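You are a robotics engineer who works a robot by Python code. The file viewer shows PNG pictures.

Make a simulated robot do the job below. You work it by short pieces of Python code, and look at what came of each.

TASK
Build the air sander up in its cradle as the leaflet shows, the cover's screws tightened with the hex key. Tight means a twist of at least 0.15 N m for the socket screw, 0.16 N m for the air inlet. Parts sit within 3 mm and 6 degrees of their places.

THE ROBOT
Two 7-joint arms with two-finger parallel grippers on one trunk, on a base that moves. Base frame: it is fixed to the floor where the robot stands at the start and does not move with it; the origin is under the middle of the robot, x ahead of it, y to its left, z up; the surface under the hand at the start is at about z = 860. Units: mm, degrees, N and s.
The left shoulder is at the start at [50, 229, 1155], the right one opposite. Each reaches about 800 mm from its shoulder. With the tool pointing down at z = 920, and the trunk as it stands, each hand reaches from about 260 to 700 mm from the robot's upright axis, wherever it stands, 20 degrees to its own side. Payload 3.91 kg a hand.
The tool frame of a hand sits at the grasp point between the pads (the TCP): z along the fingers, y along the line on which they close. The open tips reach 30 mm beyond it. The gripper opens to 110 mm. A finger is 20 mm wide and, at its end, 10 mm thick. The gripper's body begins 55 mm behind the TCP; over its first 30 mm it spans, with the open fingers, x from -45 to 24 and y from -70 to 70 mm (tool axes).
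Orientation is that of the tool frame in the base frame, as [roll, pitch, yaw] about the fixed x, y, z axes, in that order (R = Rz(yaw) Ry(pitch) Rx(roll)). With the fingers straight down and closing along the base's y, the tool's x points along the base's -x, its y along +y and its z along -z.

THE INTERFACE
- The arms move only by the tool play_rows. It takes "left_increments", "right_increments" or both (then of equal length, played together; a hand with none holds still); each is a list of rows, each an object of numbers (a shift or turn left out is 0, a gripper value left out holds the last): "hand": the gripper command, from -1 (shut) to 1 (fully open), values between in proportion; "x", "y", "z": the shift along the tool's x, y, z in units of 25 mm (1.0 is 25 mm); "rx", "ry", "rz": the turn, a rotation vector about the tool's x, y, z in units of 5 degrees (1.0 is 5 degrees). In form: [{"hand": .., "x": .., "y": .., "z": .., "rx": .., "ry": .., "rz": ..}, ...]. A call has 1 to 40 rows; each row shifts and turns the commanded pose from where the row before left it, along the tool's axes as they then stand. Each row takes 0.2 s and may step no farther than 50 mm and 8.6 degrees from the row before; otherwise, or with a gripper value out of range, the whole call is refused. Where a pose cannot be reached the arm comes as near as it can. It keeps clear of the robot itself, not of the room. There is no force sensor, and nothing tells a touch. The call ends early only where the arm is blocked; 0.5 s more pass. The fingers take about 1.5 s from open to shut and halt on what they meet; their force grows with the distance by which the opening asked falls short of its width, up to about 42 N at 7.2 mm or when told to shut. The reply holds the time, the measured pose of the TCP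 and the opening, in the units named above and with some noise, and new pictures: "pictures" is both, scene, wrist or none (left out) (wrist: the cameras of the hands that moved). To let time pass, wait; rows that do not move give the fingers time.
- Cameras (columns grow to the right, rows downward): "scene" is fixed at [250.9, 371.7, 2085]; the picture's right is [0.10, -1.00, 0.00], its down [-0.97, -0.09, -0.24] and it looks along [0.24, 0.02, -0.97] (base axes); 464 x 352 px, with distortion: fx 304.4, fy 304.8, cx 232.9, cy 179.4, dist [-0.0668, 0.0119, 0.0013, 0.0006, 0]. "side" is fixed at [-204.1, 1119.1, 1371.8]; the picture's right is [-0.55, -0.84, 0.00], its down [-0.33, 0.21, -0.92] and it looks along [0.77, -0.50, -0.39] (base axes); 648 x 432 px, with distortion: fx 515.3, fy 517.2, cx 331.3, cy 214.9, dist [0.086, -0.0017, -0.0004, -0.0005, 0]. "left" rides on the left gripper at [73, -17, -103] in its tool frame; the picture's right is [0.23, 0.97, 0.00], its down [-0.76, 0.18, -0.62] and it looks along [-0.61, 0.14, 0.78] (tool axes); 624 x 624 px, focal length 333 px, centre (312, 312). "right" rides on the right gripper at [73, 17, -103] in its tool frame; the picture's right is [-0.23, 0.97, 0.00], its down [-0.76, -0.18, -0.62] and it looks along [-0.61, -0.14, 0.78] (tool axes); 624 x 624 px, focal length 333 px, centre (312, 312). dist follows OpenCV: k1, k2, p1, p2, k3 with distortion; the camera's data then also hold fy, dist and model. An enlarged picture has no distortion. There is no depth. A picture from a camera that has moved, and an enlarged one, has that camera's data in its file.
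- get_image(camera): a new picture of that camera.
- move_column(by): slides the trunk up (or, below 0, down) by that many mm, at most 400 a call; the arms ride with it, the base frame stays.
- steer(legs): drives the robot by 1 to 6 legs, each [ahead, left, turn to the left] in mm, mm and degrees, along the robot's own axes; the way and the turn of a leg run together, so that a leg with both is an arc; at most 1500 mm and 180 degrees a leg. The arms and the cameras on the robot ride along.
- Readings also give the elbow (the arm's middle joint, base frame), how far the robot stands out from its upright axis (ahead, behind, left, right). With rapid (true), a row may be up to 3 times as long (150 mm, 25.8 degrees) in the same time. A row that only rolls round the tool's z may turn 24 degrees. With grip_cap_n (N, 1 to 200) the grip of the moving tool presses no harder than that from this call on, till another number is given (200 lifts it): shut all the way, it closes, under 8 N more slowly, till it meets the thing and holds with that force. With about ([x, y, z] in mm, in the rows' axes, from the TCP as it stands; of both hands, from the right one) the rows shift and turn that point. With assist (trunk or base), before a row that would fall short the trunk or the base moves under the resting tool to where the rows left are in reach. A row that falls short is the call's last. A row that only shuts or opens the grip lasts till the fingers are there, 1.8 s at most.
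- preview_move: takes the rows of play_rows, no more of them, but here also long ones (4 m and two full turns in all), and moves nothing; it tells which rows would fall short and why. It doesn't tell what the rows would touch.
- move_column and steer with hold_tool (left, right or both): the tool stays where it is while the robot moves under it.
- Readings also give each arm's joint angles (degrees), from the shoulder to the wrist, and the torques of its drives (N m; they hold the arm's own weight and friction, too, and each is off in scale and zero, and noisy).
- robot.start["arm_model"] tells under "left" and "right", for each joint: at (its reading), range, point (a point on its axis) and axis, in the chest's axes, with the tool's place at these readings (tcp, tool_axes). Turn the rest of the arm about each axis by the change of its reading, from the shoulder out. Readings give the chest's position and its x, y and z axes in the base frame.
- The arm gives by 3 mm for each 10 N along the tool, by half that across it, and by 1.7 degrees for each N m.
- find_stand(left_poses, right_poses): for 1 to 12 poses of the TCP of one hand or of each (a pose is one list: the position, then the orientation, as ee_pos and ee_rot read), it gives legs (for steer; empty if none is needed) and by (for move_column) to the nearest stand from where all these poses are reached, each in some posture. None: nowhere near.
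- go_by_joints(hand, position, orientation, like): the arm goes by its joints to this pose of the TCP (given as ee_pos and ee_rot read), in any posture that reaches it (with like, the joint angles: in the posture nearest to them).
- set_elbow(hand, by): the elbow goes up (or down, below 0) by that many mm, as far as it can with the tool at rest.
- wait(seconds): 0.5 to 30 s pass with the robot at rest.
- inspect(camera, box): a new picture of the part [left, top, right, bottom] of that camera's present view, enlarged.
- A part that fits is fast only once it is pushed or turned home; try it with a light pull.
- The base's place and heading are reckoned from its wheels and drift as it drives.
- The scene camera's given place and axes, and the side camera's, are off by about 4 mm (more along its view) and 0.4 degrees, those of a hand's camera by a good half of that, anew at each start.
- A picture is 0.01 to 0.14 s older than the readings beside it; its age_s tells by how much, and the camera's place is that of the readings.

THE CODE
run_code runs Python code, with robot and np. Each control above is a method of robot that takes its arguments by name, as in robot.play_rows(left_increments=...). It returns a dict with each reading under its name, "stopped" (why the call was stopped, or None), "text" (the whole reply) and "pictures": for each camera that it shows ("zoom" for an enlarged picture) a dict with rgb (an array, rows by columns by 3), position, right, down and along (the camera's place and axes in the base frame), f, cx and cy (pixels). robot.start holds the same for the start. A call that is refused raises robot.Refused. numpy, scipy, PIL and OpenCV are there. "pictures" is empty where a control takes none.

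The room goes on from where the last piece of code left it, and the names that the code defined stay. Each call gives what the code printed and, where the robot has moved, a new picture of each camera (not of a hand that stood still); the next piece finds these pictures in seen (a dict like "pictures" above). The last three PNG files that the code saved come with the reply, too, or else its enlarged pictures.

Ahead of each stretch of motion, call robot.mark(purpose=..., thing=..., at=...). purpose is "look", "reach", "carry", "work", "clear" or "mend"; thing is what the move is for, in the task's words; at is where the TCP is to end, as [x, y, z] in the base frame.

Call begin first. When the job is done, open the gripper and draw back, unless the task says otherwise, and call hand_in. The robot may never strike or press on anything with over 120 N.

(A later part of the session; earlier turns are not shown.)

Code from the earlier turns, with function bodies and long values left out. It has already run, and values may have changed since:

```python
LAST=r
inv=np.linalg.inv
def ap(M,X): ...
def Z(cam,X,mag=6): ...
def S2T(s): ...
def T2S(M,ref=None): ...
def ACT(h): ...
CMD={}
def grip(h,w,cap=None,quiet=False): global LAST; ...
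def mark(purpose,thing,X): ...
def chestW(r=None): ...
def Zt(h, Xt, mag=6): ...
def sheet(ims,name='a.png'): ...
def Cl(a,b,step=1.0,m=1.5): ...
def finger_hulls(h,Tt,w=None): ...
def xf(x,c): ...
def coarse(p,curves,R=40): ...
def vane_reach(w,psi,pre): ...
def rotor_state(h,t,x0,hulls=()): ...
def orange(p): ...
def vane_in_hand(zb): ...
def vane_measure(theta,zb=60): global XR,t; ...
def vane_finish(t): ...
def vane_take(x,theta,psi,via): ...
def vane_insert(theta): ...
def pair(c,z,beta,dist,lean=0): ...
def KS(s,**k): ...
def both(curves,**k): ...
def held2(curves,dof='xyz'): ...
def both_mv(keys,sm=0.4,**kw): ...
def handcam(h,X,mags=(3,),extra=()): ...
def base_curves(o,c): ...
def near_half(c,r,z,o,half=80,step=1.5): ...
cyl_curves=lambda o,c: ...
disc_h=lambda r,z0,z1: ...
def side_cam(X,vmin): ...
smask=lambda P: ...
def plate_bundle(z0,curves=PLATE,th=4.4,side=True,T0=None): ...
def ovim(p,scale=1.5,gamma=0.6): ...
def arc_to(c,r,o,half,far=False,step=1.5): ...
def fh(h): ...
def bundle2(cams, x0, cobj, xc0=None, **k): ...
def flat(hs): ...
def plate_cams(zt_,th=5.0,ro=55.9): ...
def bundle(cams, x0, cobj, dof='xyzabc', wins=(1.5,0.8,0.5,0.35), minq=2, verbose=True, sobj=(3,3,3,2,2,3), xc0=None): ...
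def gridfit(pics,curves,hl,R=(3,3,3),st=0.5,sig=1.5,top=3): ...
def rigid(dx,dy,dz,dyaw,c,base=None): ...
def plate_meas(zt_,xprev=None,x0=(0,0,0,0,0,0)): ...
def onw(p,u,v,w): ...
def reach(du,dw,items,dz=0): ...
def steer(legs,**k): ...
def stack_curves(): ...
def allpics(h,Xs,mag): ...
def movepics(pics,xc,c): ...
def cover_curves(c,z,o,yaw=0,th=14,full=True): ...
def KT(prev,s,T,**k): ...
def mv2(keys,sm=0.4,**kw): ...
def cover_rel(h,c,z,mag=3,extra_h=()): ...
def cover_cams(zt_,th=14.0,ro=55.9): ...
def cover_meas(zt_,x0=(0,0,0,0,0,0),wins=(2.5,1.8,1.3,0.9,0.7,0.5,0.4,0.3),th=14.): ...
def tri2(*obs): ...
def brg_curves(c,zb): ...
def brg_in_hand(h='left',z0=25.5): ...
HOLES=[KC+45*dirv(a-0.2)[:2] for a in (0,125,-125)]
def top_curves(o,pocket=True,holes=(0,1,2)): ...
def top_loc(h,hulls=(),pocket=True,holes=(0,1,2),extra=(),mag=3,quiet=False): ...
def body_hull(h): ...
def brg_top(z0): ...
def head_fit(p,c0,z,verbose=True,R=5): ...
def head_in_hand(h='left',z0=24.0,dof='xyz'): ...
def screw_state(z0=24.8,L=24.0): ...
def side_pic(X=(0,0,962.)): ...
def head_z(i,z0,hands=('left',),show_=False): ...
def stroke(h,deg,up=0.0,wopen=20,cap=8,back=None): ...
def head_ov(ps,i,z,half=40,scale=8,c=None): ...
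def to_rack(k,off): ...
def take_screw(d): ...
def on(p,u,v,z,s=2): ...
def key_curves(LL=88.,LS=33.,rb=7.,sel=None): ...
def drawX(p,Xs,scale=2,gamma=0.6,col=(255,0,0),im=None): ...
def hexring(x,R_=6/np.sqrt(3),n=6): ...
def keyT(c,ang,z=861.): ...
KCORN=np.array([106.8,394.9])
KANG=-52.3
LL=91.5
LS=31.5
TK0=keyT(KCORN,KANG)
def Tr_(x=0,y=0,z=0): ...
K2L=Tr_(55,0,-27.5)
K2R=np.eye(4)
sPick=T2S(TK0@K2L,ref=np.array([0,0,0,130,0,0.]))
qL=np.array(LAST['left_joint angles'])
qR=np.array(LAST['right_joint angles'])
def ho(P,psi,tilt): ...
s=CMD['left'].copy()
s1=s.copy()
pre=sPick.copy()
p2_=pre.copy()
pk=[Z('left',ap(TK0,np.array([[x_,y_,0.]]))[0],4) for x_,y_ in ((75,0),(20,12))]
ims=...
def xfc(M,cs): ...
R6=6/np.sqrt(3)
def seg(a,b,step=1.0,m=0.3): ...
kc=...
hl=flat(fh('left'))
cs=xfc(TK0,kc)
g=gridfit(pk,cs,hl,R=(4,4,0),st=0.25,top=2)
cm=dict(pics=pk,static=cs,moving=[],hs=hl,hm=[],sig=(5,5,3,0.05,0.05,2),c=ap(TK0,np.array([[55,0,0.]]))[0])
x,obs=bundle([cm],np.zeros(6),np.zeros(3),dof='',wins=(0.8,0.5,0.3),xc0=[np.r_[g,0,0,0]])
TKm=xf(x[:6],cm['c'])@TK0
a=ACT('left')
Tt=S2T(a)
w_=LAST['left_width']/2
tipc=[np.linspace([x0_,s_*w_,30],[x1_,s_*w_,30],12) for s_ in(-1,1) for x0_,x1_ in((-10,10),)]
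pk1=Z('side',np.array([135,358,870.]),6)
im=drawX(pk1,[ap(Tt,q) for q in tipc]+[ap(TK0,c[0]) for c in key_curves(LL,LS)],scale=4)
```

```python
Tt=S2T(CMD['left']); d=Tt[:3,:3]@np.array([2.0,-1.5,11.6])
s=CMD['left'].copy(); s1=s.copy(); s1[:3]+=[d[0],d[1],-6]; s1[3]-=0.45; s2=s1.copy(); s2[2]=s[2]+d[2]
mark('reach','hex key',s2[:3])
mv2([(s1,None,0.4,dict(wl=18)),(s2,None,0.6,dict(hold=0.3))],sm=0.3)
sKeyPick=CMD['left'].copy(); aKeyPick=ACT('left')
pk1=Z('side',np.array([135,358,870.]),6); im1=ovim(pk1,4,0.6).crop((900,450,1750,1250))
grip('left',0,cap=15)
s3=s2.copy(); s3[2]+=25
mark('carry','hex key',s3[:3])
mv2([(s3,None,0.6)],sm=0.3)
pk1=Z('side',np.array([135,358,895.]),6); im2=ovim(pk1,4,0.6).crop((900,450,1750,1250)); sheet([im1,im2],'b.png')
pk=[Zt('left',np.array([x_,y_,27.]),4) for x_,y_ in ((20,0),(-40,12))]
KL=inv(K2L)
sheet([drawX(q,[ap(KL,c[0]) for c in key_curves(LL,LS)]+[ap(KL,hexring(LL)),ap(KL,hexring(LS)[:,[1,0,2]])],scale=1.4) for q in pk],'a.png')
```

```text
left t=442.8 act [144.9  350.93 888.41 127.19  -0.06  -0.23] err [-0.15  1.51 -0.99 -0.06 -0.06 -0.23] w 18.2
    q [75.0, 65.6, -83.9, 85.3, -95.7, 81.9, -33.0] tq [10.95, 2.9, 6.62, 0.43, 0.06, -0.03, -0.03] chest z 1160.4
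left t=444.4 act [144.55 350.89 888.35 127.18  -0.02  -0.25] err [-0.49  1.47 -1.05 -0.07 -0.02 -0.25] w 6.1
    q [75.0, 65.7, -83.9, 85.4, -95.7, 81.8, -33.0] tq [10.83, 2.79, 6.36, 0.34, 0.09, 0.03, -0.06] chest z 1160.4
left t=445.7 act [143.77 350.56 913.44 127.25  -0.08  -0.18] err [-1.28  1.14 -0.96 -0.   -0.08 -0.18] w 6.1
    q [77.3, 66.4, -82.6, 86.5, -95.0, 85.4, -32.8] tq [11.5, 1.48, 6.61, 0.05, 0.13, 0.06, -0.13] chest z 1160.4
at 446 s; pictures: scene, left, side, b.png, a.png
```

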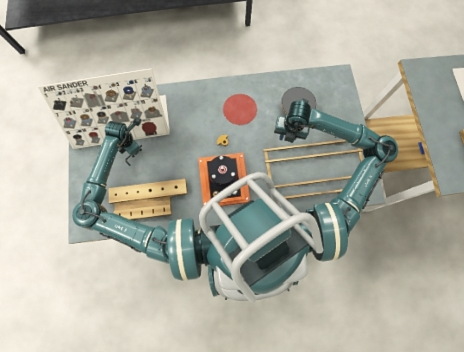

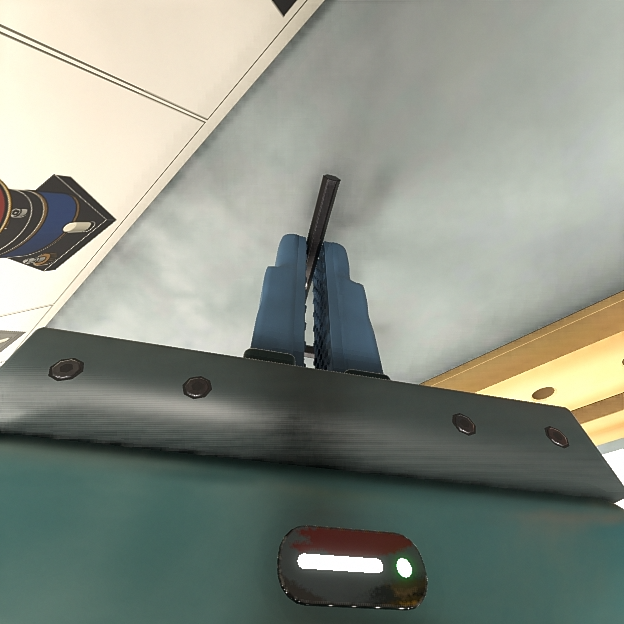

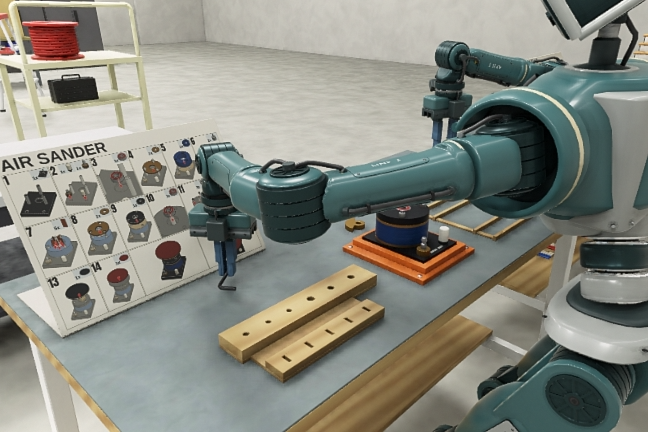

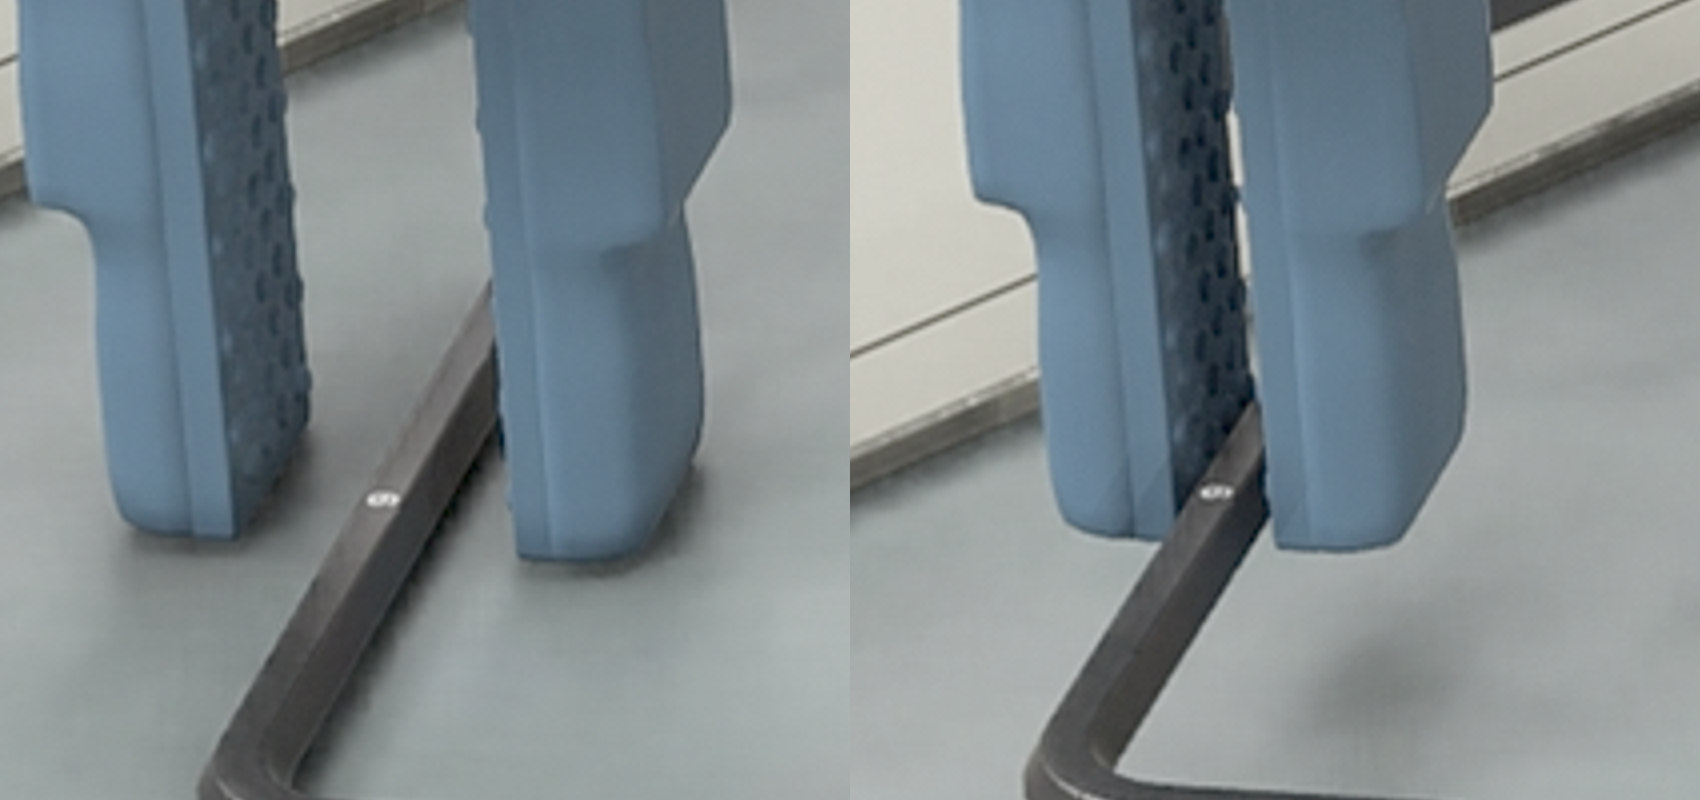

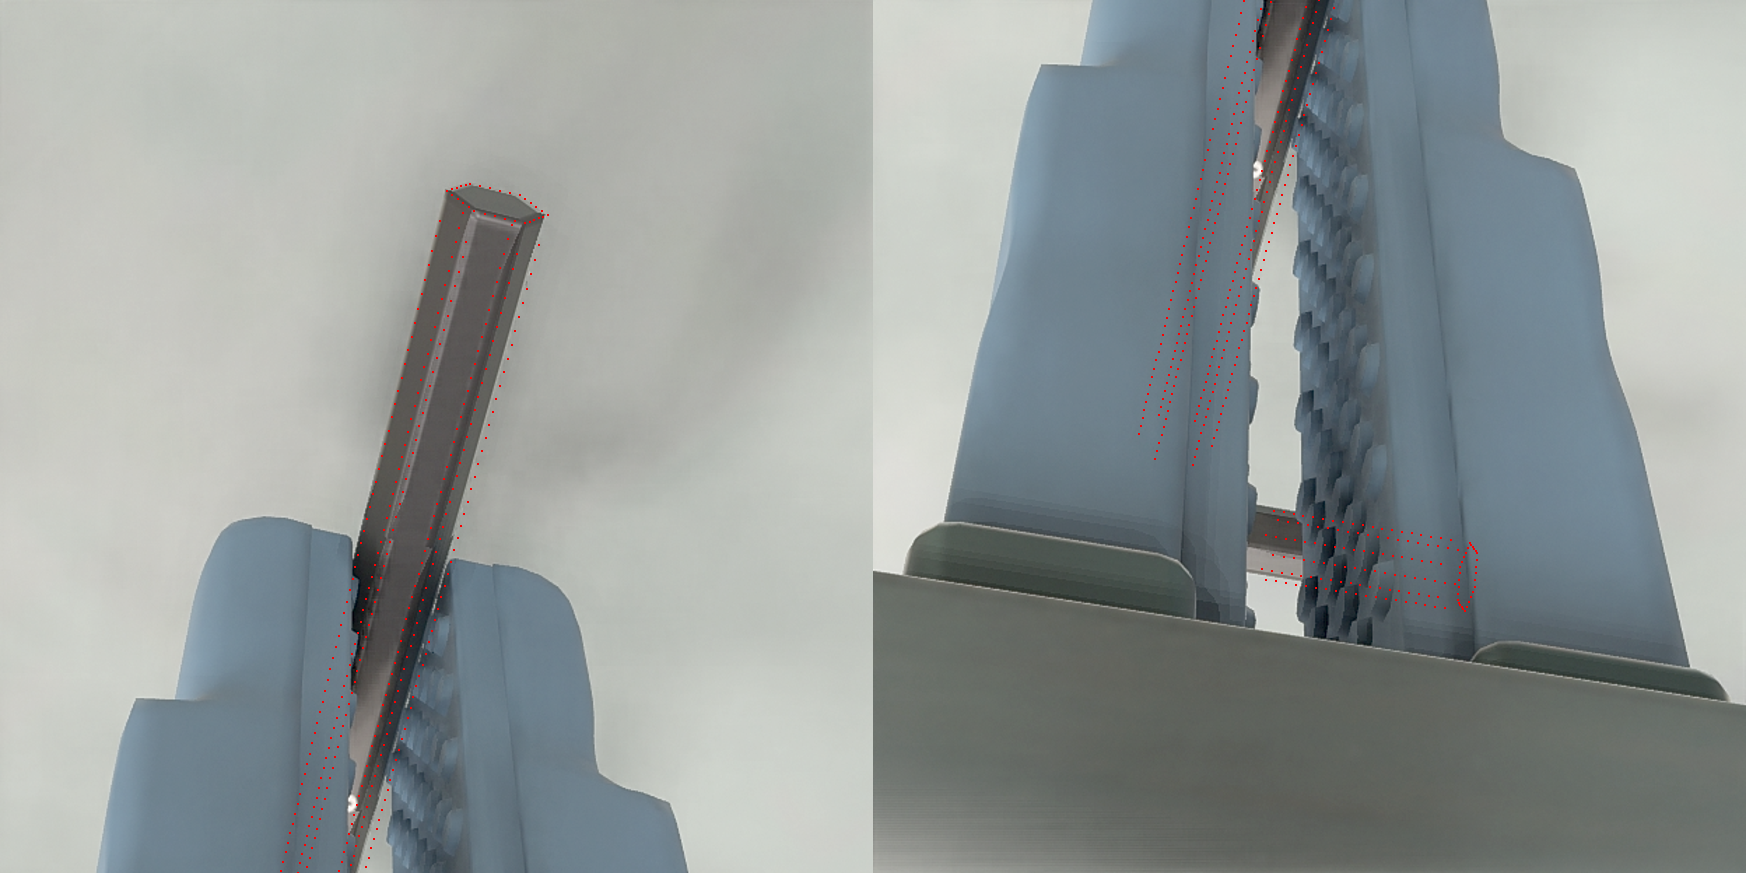

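```python
TKh,sl,sr,sr2=ho(np.array([120.,20,1070]),235,55)
print(sl,sr,sr2)
mark('carry','hex key',sl[:3])
l0=CMD['left'].copy(); r0=CMD['right'].copy()
lk1=np.array([125,300,985,152,-3,0.]); lk2=np.array([125,170,1040,200,-28,0.])
rk1=np.array([75,-225,1075,-158,0,3.]); rk2=np.array([85,-140,1115,-88,0,20.])
mv2([(lk1,rk1,1.1,dict(wr=26)),(lk2,rk2,1.9),(sl,sr2,1.6,dict(hold=0.6))],sm=0.5)
KR=inv(S2T(ACT('right')))@S2T(ACT('left'))@KL; print(KR.round(3))
pr=[Zt('right',ap(KR,np.array([[x_,y_,0.]]))[0],m_) for x_,y_,m_ in ((45,5,3),(10,10,6))]
sheet([drawX(q,[ap(KR,c[0]) for c in key_curves(LL,LS)]+[ap(KR,hexring(LL)),ap(KR,hexring(LS)[:,[1,0,2]])],scale=1.4) for q in pr],'a.png')
```

```text
[ 151.015   64.294 1040.72   235.     -55.       0.   ] [ 120.   20. 1070.  -35.    0.   35.] [ 100.261   -8.191 1119.149  -35.       0.      35.   ]
left t=451.2 act [ 149.65   65.82 1039.9   234.9   -54.85    0.45] err [-1.36  1.53 -0.82 -0.1   0.15  0.45] w 6.1
    q [87.7, 38.4, -87.9, 70.3, -37.2, 92.3, 88.1] tq [14.56, 0.83, 6.62, 0.23, 0.92, -0.05, -0.08] chest z 1159.9
right t=451.2 act [  99.45   -8.78 1119.22  -34.82    0.06   35.2 ] err [-0.81 -0.59  0.07  0.18  0.06  0.2 ] w 25.7
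    q [98.4, 20.0, -77.3, 106.5, -97.2, 73.1, -55.6] tq [11.79, 0.12, 7.58, -0.82, -0.3, -0.56, 0.0] chest z 1159.9
[[-0.004 -1.    -0.004  1.377]
 [-0.001  0.004 -1.     0.293]
 [ 1.    -0.004 -0.001 61.624]
 [ 0.     0.     0.     1.   ]]
at 451 s; pictures: scene, right, left, side, a.png
```

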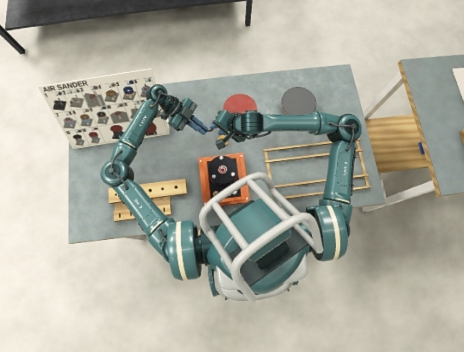

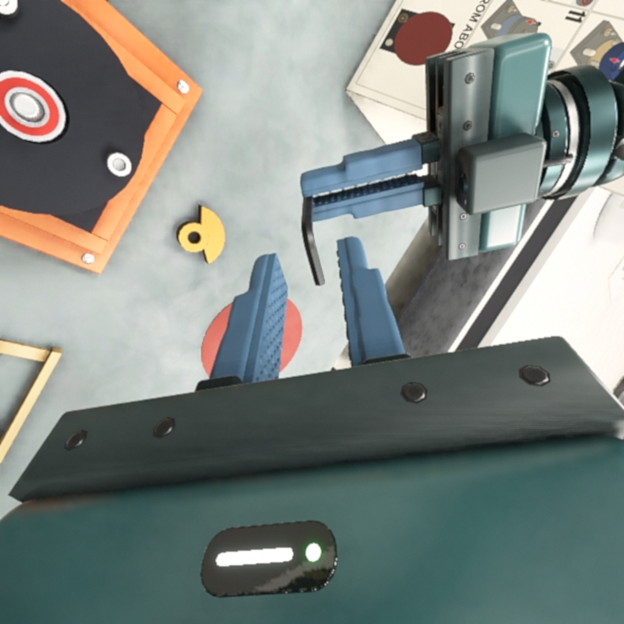

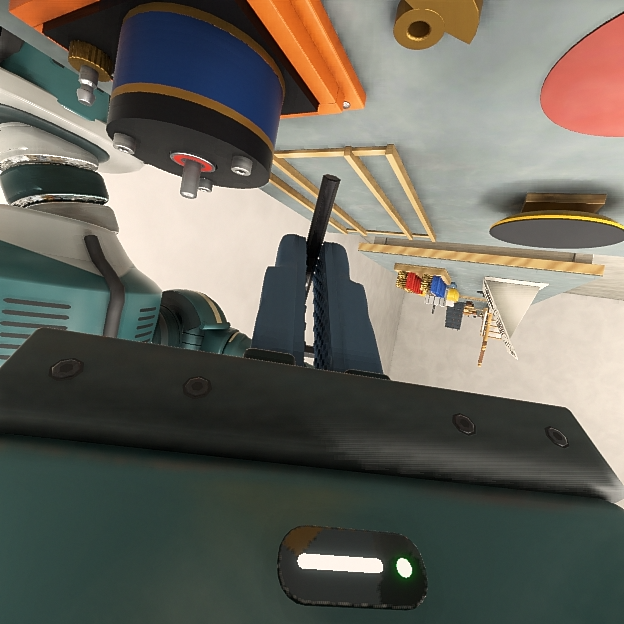

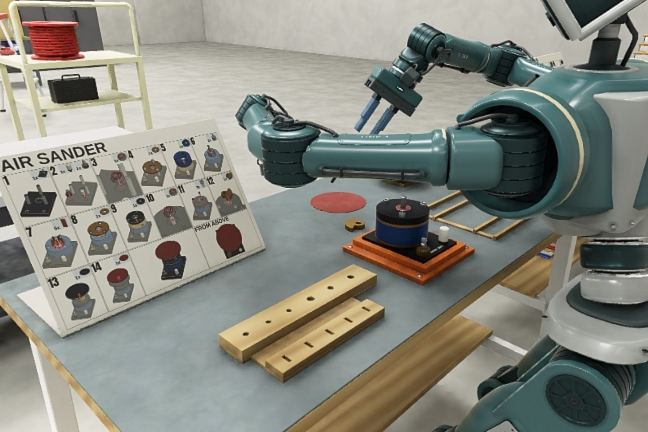

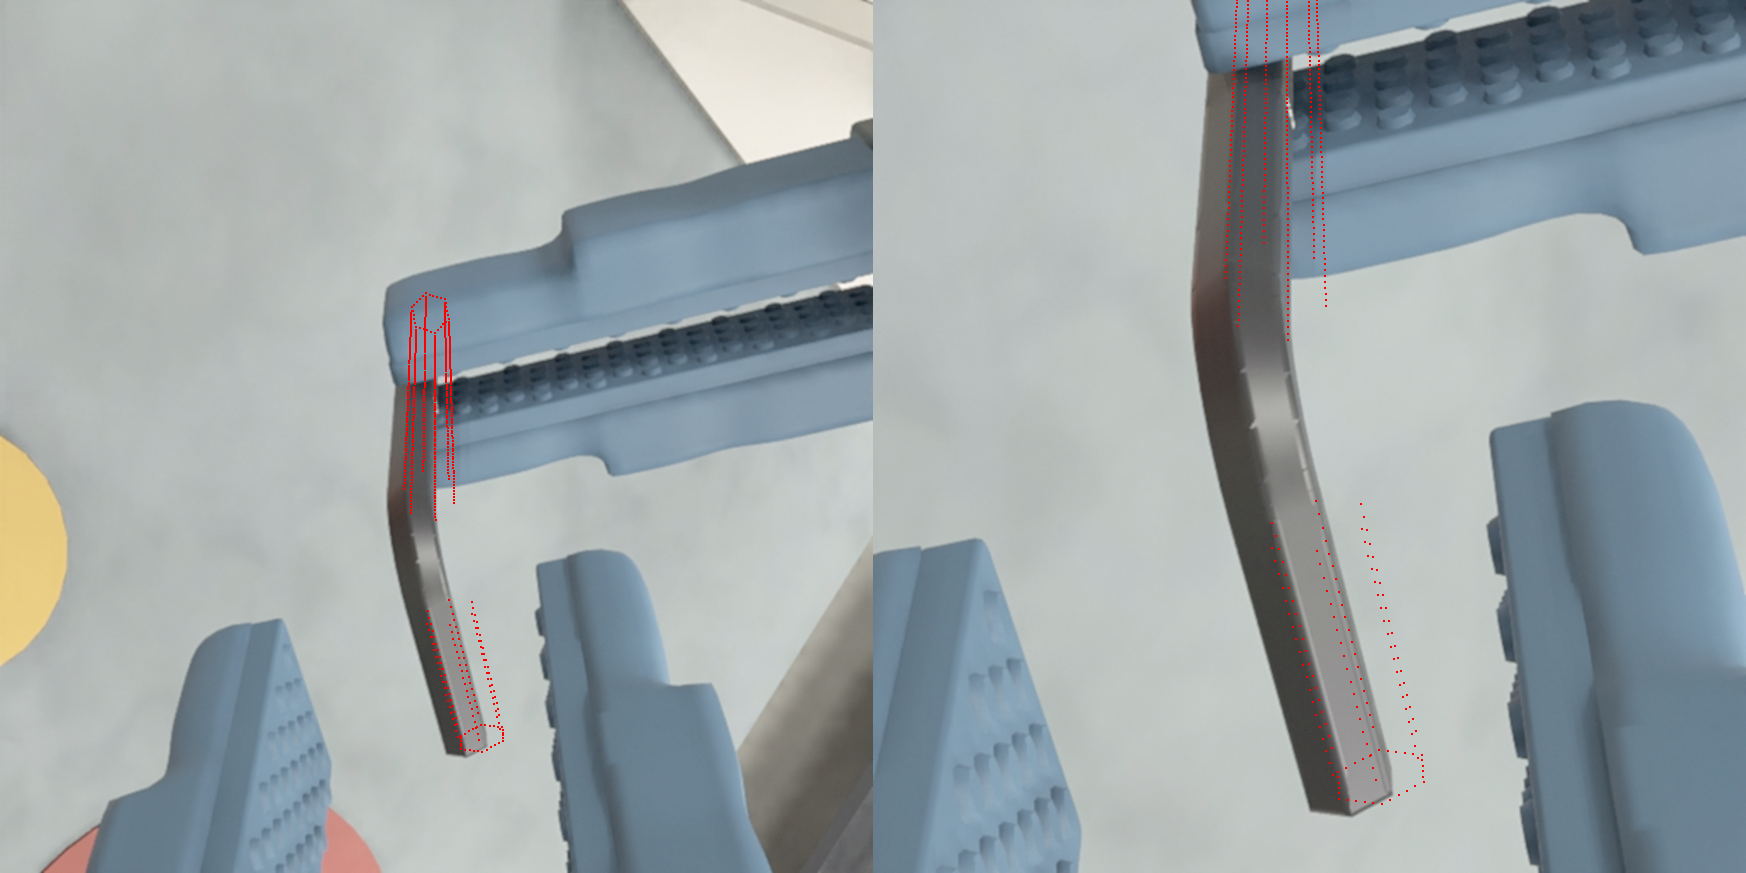

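```python
def key_paths(rb=7.,LL=91.5,LS=31.5,af=5.9):
    R_=af/np.sqrt(3); out=[]
    for k in range(6):
        a=np.radians(60*k); y,z=R_*np.cos(a),R_*np.sin(a)
        A=np.stack([np.arange(LL,rb,-1.0),np.full(len(np.arange(LL,rb,-1.0)),y),np.full(len(np.arange(LL,rb,-1.0)),z)],1)
        th_=np.radians(np.arange(0,90.1,7.5)); r_=rb-y
        B=np.stack([rb-r_*np.sin(th_),rb-r_*np.cos(th_),np.full(len(th_),z)],1)
        ys=np.arange(rb+1,LS,1.0); C=np.stack([np.full(len(ys),y),ys,np.full(len(ys),z)],1)
        P=np.concatenate([A,B,C]); T_=np.gradient(P,axis=0); T_/=np.linalg.norm(T_,axis=1)[:,None]; out.append((P,T_))
    return out
def key_sil(M,p,rb=7.,af=5.9,ends=True):
    ps_=key_paths(rb,af=af); n=len(ps_[0][0]); P=np.stack([ap(M,q[0]) for q in ps_]); T_=ps_[0][1]@M[:3,:3].T
    c=P.mean(0); v=c-p['position']; N=np.cross(T_,v); N/=np.linalg.norm(N,axis=1)[:,None]
    d=((P-c[None])*N[None]).sum(2); i=np.arange(n); cs=[]
    for k in (d.argmax(0),d.argmin(0)): cs.append((P[k,i],T_,0))
    if ends:
        R_=af/np.sqrt(3)
        for end in (0,1):
            V=np.array([[LL if end==0 else LS,R_*np.cos(a),R_*np.sin(a)] for a in np.radians(np.arange(0,361,60))])
            ax=np.array([1.,0,0])
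            if end: V=V[:,[1,0,2]]; ax=np.array([0,1.,0])
            V=ap(M,V); ax=M[:3,:3]@ax; c0=V[:6].mean(0); vv=c0-p['position']; facing=ax@vv<0
            X_=[];TT=[]
            for j in range(6):
                m=(V[j]+V[j+1])/2; nrm=m-c0
                if (nrm@vv<0)!=facing:
                    X_.append(np.linspace(V[j],V[j+1],9)[1:-1]); TT.append(np.repeat([(V[j+1]-V[j])/np.linalg.norm(V[j+1]-V[j])],7,0))
            cs.append((np.concatenate(X_),np.concatenate(TT),0))
    return cs
def lfinger_curves(M,w):
    y=w/2+0.8
    return xfc(M,[seg((-10,-y,-15),(-10,-y,29)),seg((10,y,-15),(10,y,22)) ,seg((-10,y,-15),(-10,y,22)),seg((-10,y+3,-15),(-10,y+3,22))])
ML=inv(S2T(ACT('right')))@S2T(ACT('left')); KR=ML@KL
pr=[Zt('right',ap(KR,np.array([[x_,y_,0.]]))[0],m_) for x_,y_,m_ in ((45,0,6),(5,15,6))]
hl=flat([ap(ML,hh) for hh in finger_hulls('left',np.eye(4))]+list(finger_hulls('right',np.eye(4))))
cs=key_sil(KR,pr[0]); g=gridfit(pr,cs,hl,R=(4,4,0),st=0.25,top=3)
KR2=Tr_(*g)@KR; ML2=Tr_(*g)@ML
sheet([drawX(q,[c[0] for c in key_sil(KR2,q)]+[c[0] for c in lfinger_curves(ML2,6.1)],scale=1.4) for q in pr],'a.png')
psc=Z('scene',np.array([120,20,1070.]),6); ovim(psc,2.5,0.6).save('b.png')
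```

```text
grid [([-0.25, -2.25, 0.0], 575), ([-0.5, -2.25, 0.0], 567), ([0.0, -2.25, 0.0], 558)]
at 451 s; pictures: a.png, b.png
```

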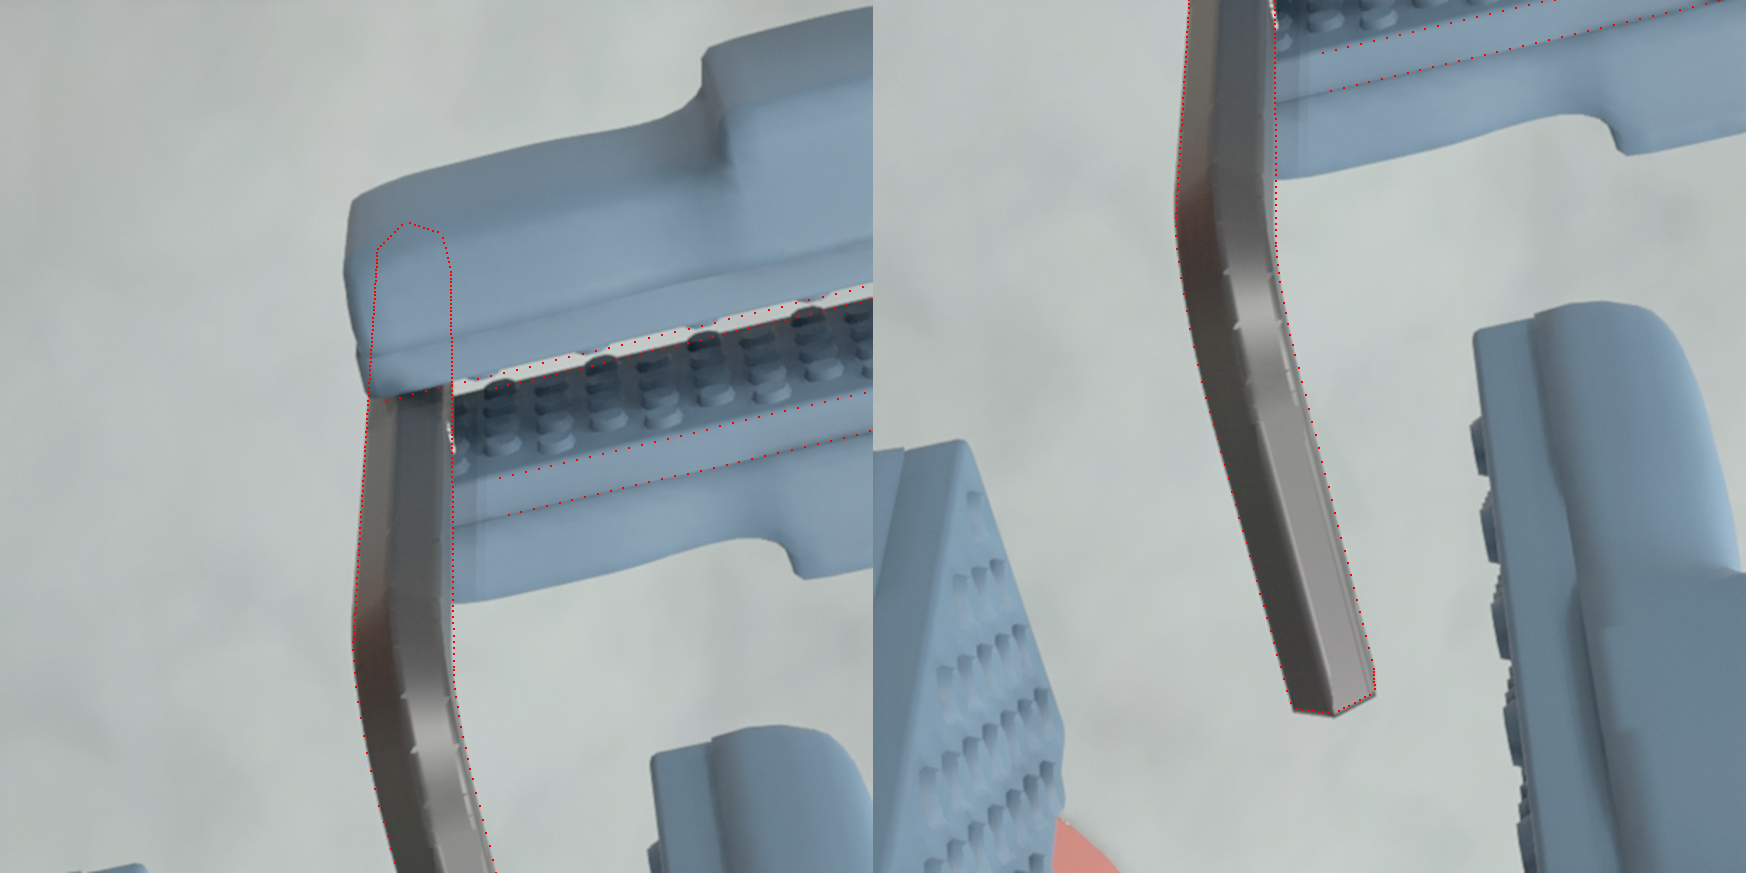

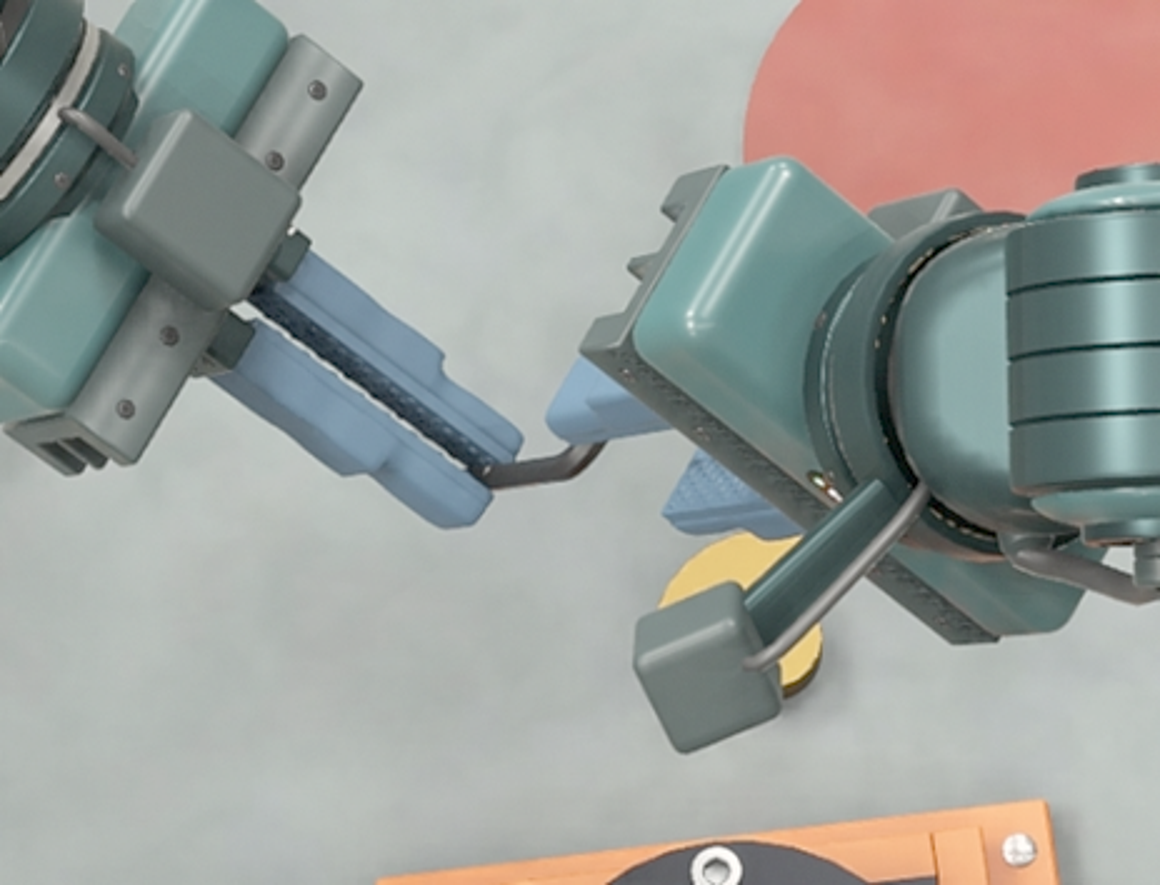

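```python
Tt=S2T(CMD['right']); d1=Tt[:3,:3]@np.array([1.1,-1.95,20.]); d2=Tt[:3,:3]@np.array([1.1,-1.95,61.2])
s=CMD['right'].copy(); s1=s.copy(); s1[:3]+=d1; s2=s.copy(); s2[:3]+=d2
mark('reach','hex key',s2[:3])
mv2([(None,s1,0.5),(None,s2,0.9,dict(hold=0.4,wr=20))],sm=0.3)
def key_in_right(KR,ML=None,R=(3,3,0),xs=((60,0,5),(15,8,5)),dof='xyzb',wl=6.1):
    pr=[Zt('right',ap(KR,np.array([[x_,y_,0.]]))[0],m_) for x_,y_,m_ in xs]
    hl=list(finger_hulls('right',np.eye(4)))
    if ML is not None: hl+=[ap(ML,hh) for hh in finger_hulls('left',np.eye(4))]
    hl=flat(hl); cs=key_sil(KR,pr[0]); 
    if ML is not None: cs2=lfinger_curves(ML,wl)
    g=gridfit(pr,cs,hl,R=R,st=0.25,top=3)
    return g,pr
ML=inv(S2T(ACT('right')))@S2T(ACT('left')); KR=ML@KL; print(KR.round(3))
g,pr=key_in_right(KR,ML,R=(4,4,0)); KR2=Tr_(*g)@KR; ML2=Tr_(*g)@ML; print(KR2[:3,3])
sheet([drawX(q,[c[0] for c in key_sil(KR2,q)]+[c[0] for c in lfinger_curves(ML2,6.1)],scale=1.4) for q in pr],'a.png')
```

```text
right t=453.3 act [ 120.12   19.33 1068.53  -34.91    0.08   35.12] err [ 1.54 -0.55  0.63  0.09  0.08  0.12] w 19.6
    q [93.5, 15.6, -82.1, 102.0, -103.9, 68.3, -55.6] tq [12.15, -0.63, 7.25, -0.05, -0.43, -0.49, 0.09] chest z 1159.9
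[[-0.004 -1.    -0.006  2.75 ]
 [ 0.001  0.006 -1.     1.177]
 [ 1.    -0.004  0.001  0.182]
 [ 0.     0.     0.     1.   ]]
grid [([-1.5, -0.25, 0.0], 447), ([-1.75, -0.25, 0.0], 447), ([-2.0, -0.25, 0.0], 447)]
[1.25  0.927 0.182]
at 453 s; pictures: scene, right, side, a.png
```

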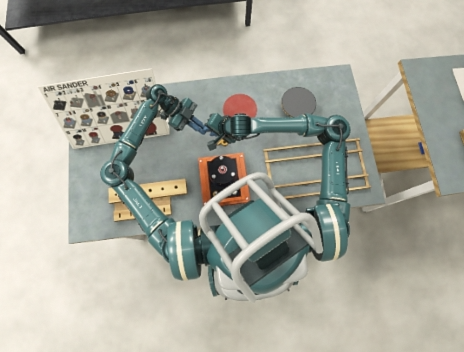

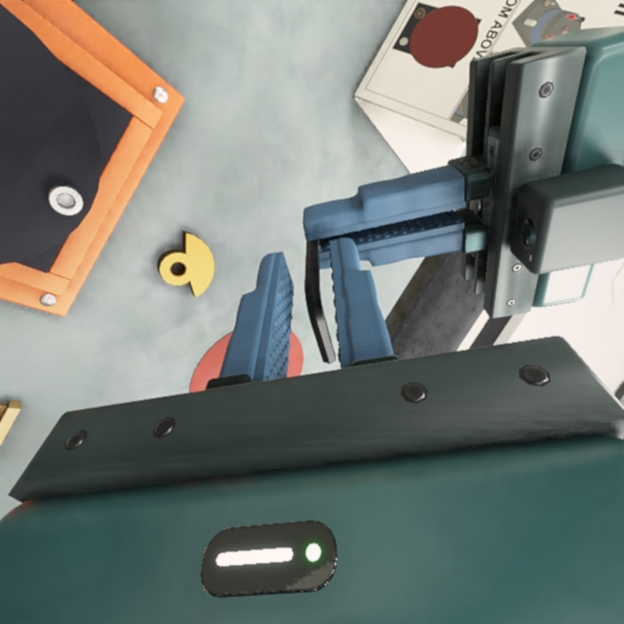

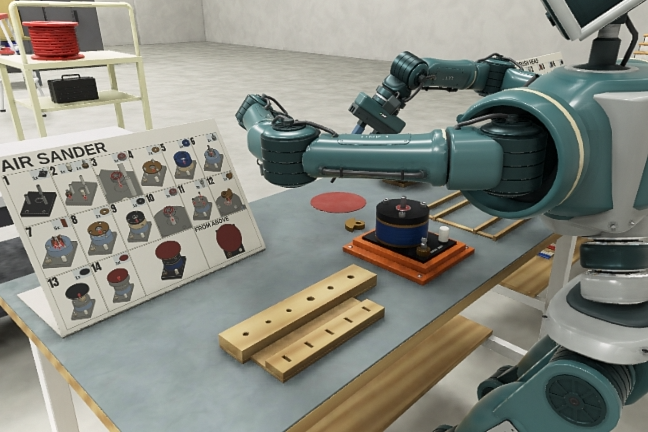

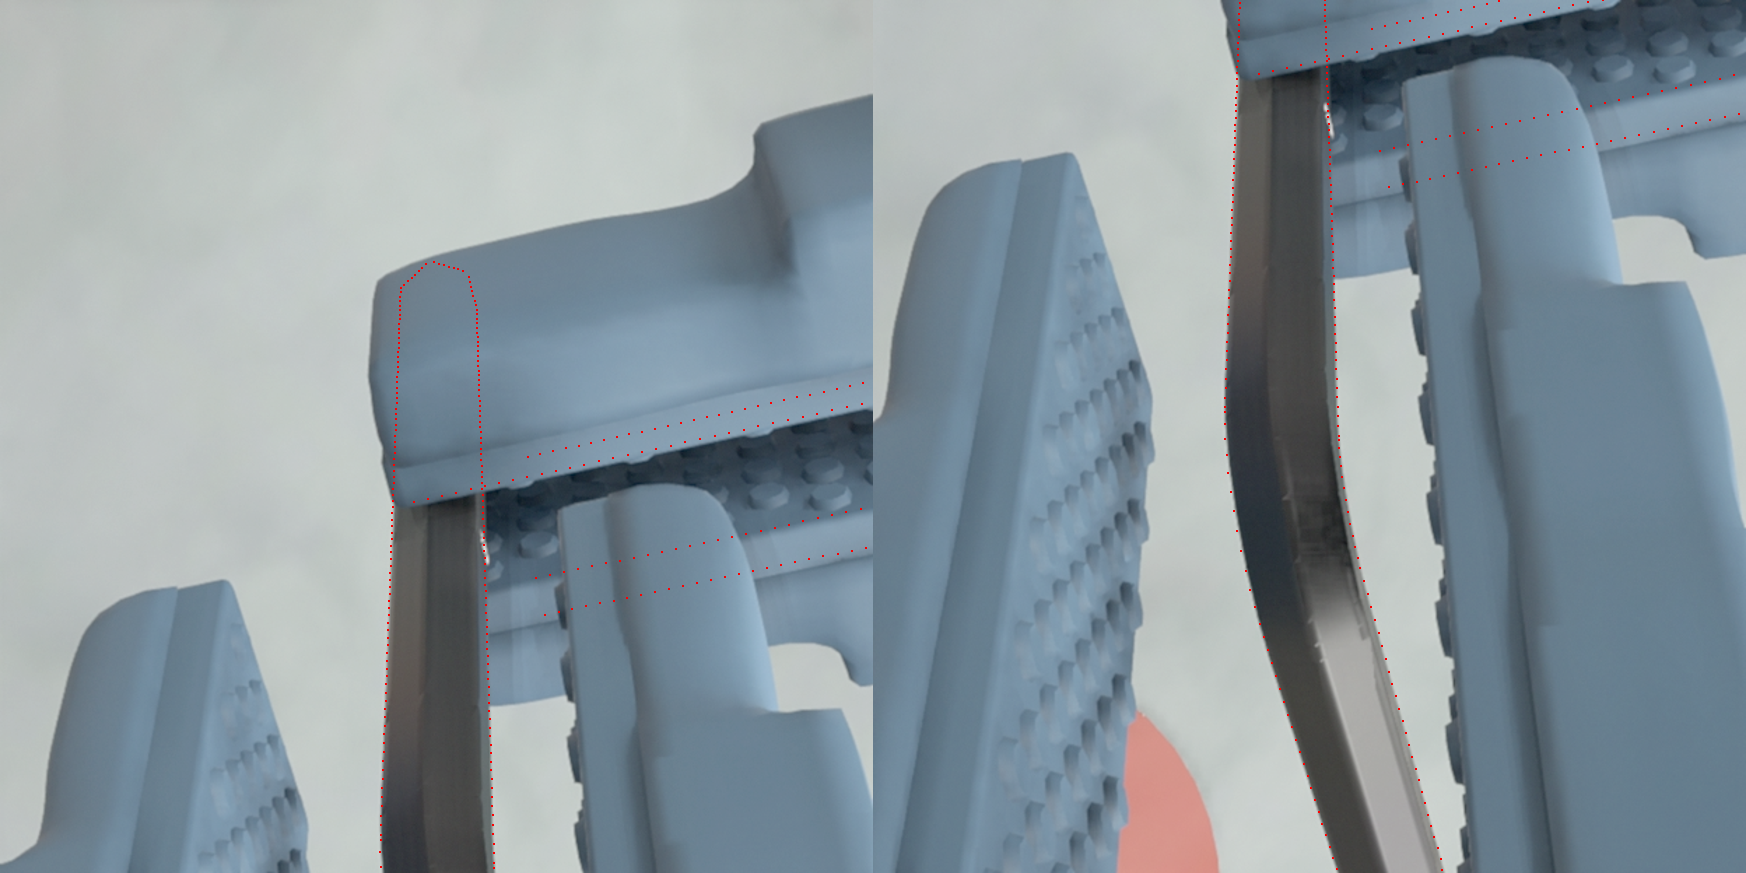

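```python
Tt=S2T(CMD['right']); s=CMD['right'].copy(); s[:3]+=Tt[:3,:3]@np.array([0.8,0.85,0.])
mv2([(None,s,0.4,dict(hold=0.1))],sm=0.2,quiet=True)
grip('right',0,cap=200)
HO=dict(left=CMD['left'].copy(),right=CMD['right'].copy(),al=ACT('left'),ar=ACT('right'))
mark('clear','hex key',CMD['left'][:3])
grip('left',22,cap=15)
Tl=S2T(CMD['left']); s=CMD['left'].copy(); s[:3]+=Tl[:3,:3]@np.array([0,0,-38.])
mv2([(s,None,0.6,dict(hold=0.2))],sm=0.3)
KR=np.eye(4); KR[:3,:3]=inv(K2R)[:3,:3]
g,pr=key_in_right(KR,None,R=(3,3,0),xs=((85,0,6),(40,5,5))); KR2=Tr_(*g)@KR
ML=inv(S2T(ACT('right')))@S2T(ACT('left')); KLm=inv(ML)@KR2
plk=[Zt('left',ap(KLm,np.array([[x_,y_,0.]]))[0],m_) for x_,y_,m_ in ((75,0,6),(40,5,4))]
sheet([drawX(q,[c[0] for c in key_sil(KR2,q)],scale=1.4) for q in pr],'a.png')
sheet([drawX(q,[c[0] for c in key_sil(KLm,q)],scale=1.4) for q in plk],'b.png')
```

```text
right t=454.9 act [ 117.32   19.31 1068.61  -34.97    0.08   35.21] err [-1.   -1.61  0.22  0.03  0.08  0.21] w 5.4
    q [93.7, 15.4, -82.0, 102.0, -103.9, 68.4, -55.4] tq [12.57, -0.49, 7.62, -0.26, -0.3, -0.51, 0.01] chest z 1159.9
left t=455.5 act [ 149.44   66.21 1040.07  234.77  -54.79    0.57] err [-1.58  1.91 -0.65 -0.23  0.21  0.57] w 22.1
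    q [87.8, 38.5, -87.9, 70.4, -37.2, 92.3, 88.1] tq [15.06, 0.03, 6.25, -0.1, 0.86, 0.07, -0.04] chest z 1159.9
left t=456.9 act [ 167.71   90.63 1062.25  234.61  -54.76    0.67] err [-1.16  0.84 -0.27 -0.39  0.24  0.67] w 22.1
    q [90.0, 37.1, -87.1, 62.5, -36.7, 99.1, 86.2] tq [15.46, -0.63, 6.25, -0.21, 0.84, 0.11, -0.01] chest z 1159.9
grid [([-0.5, 0.25, 0.0], 524), ([-0.25, 0.25, 0.0], 523), ([-0.75, 0.25, 0.0], 518)]
at 457 s; pictures: scene, right, left, side, a.png, b.png
```

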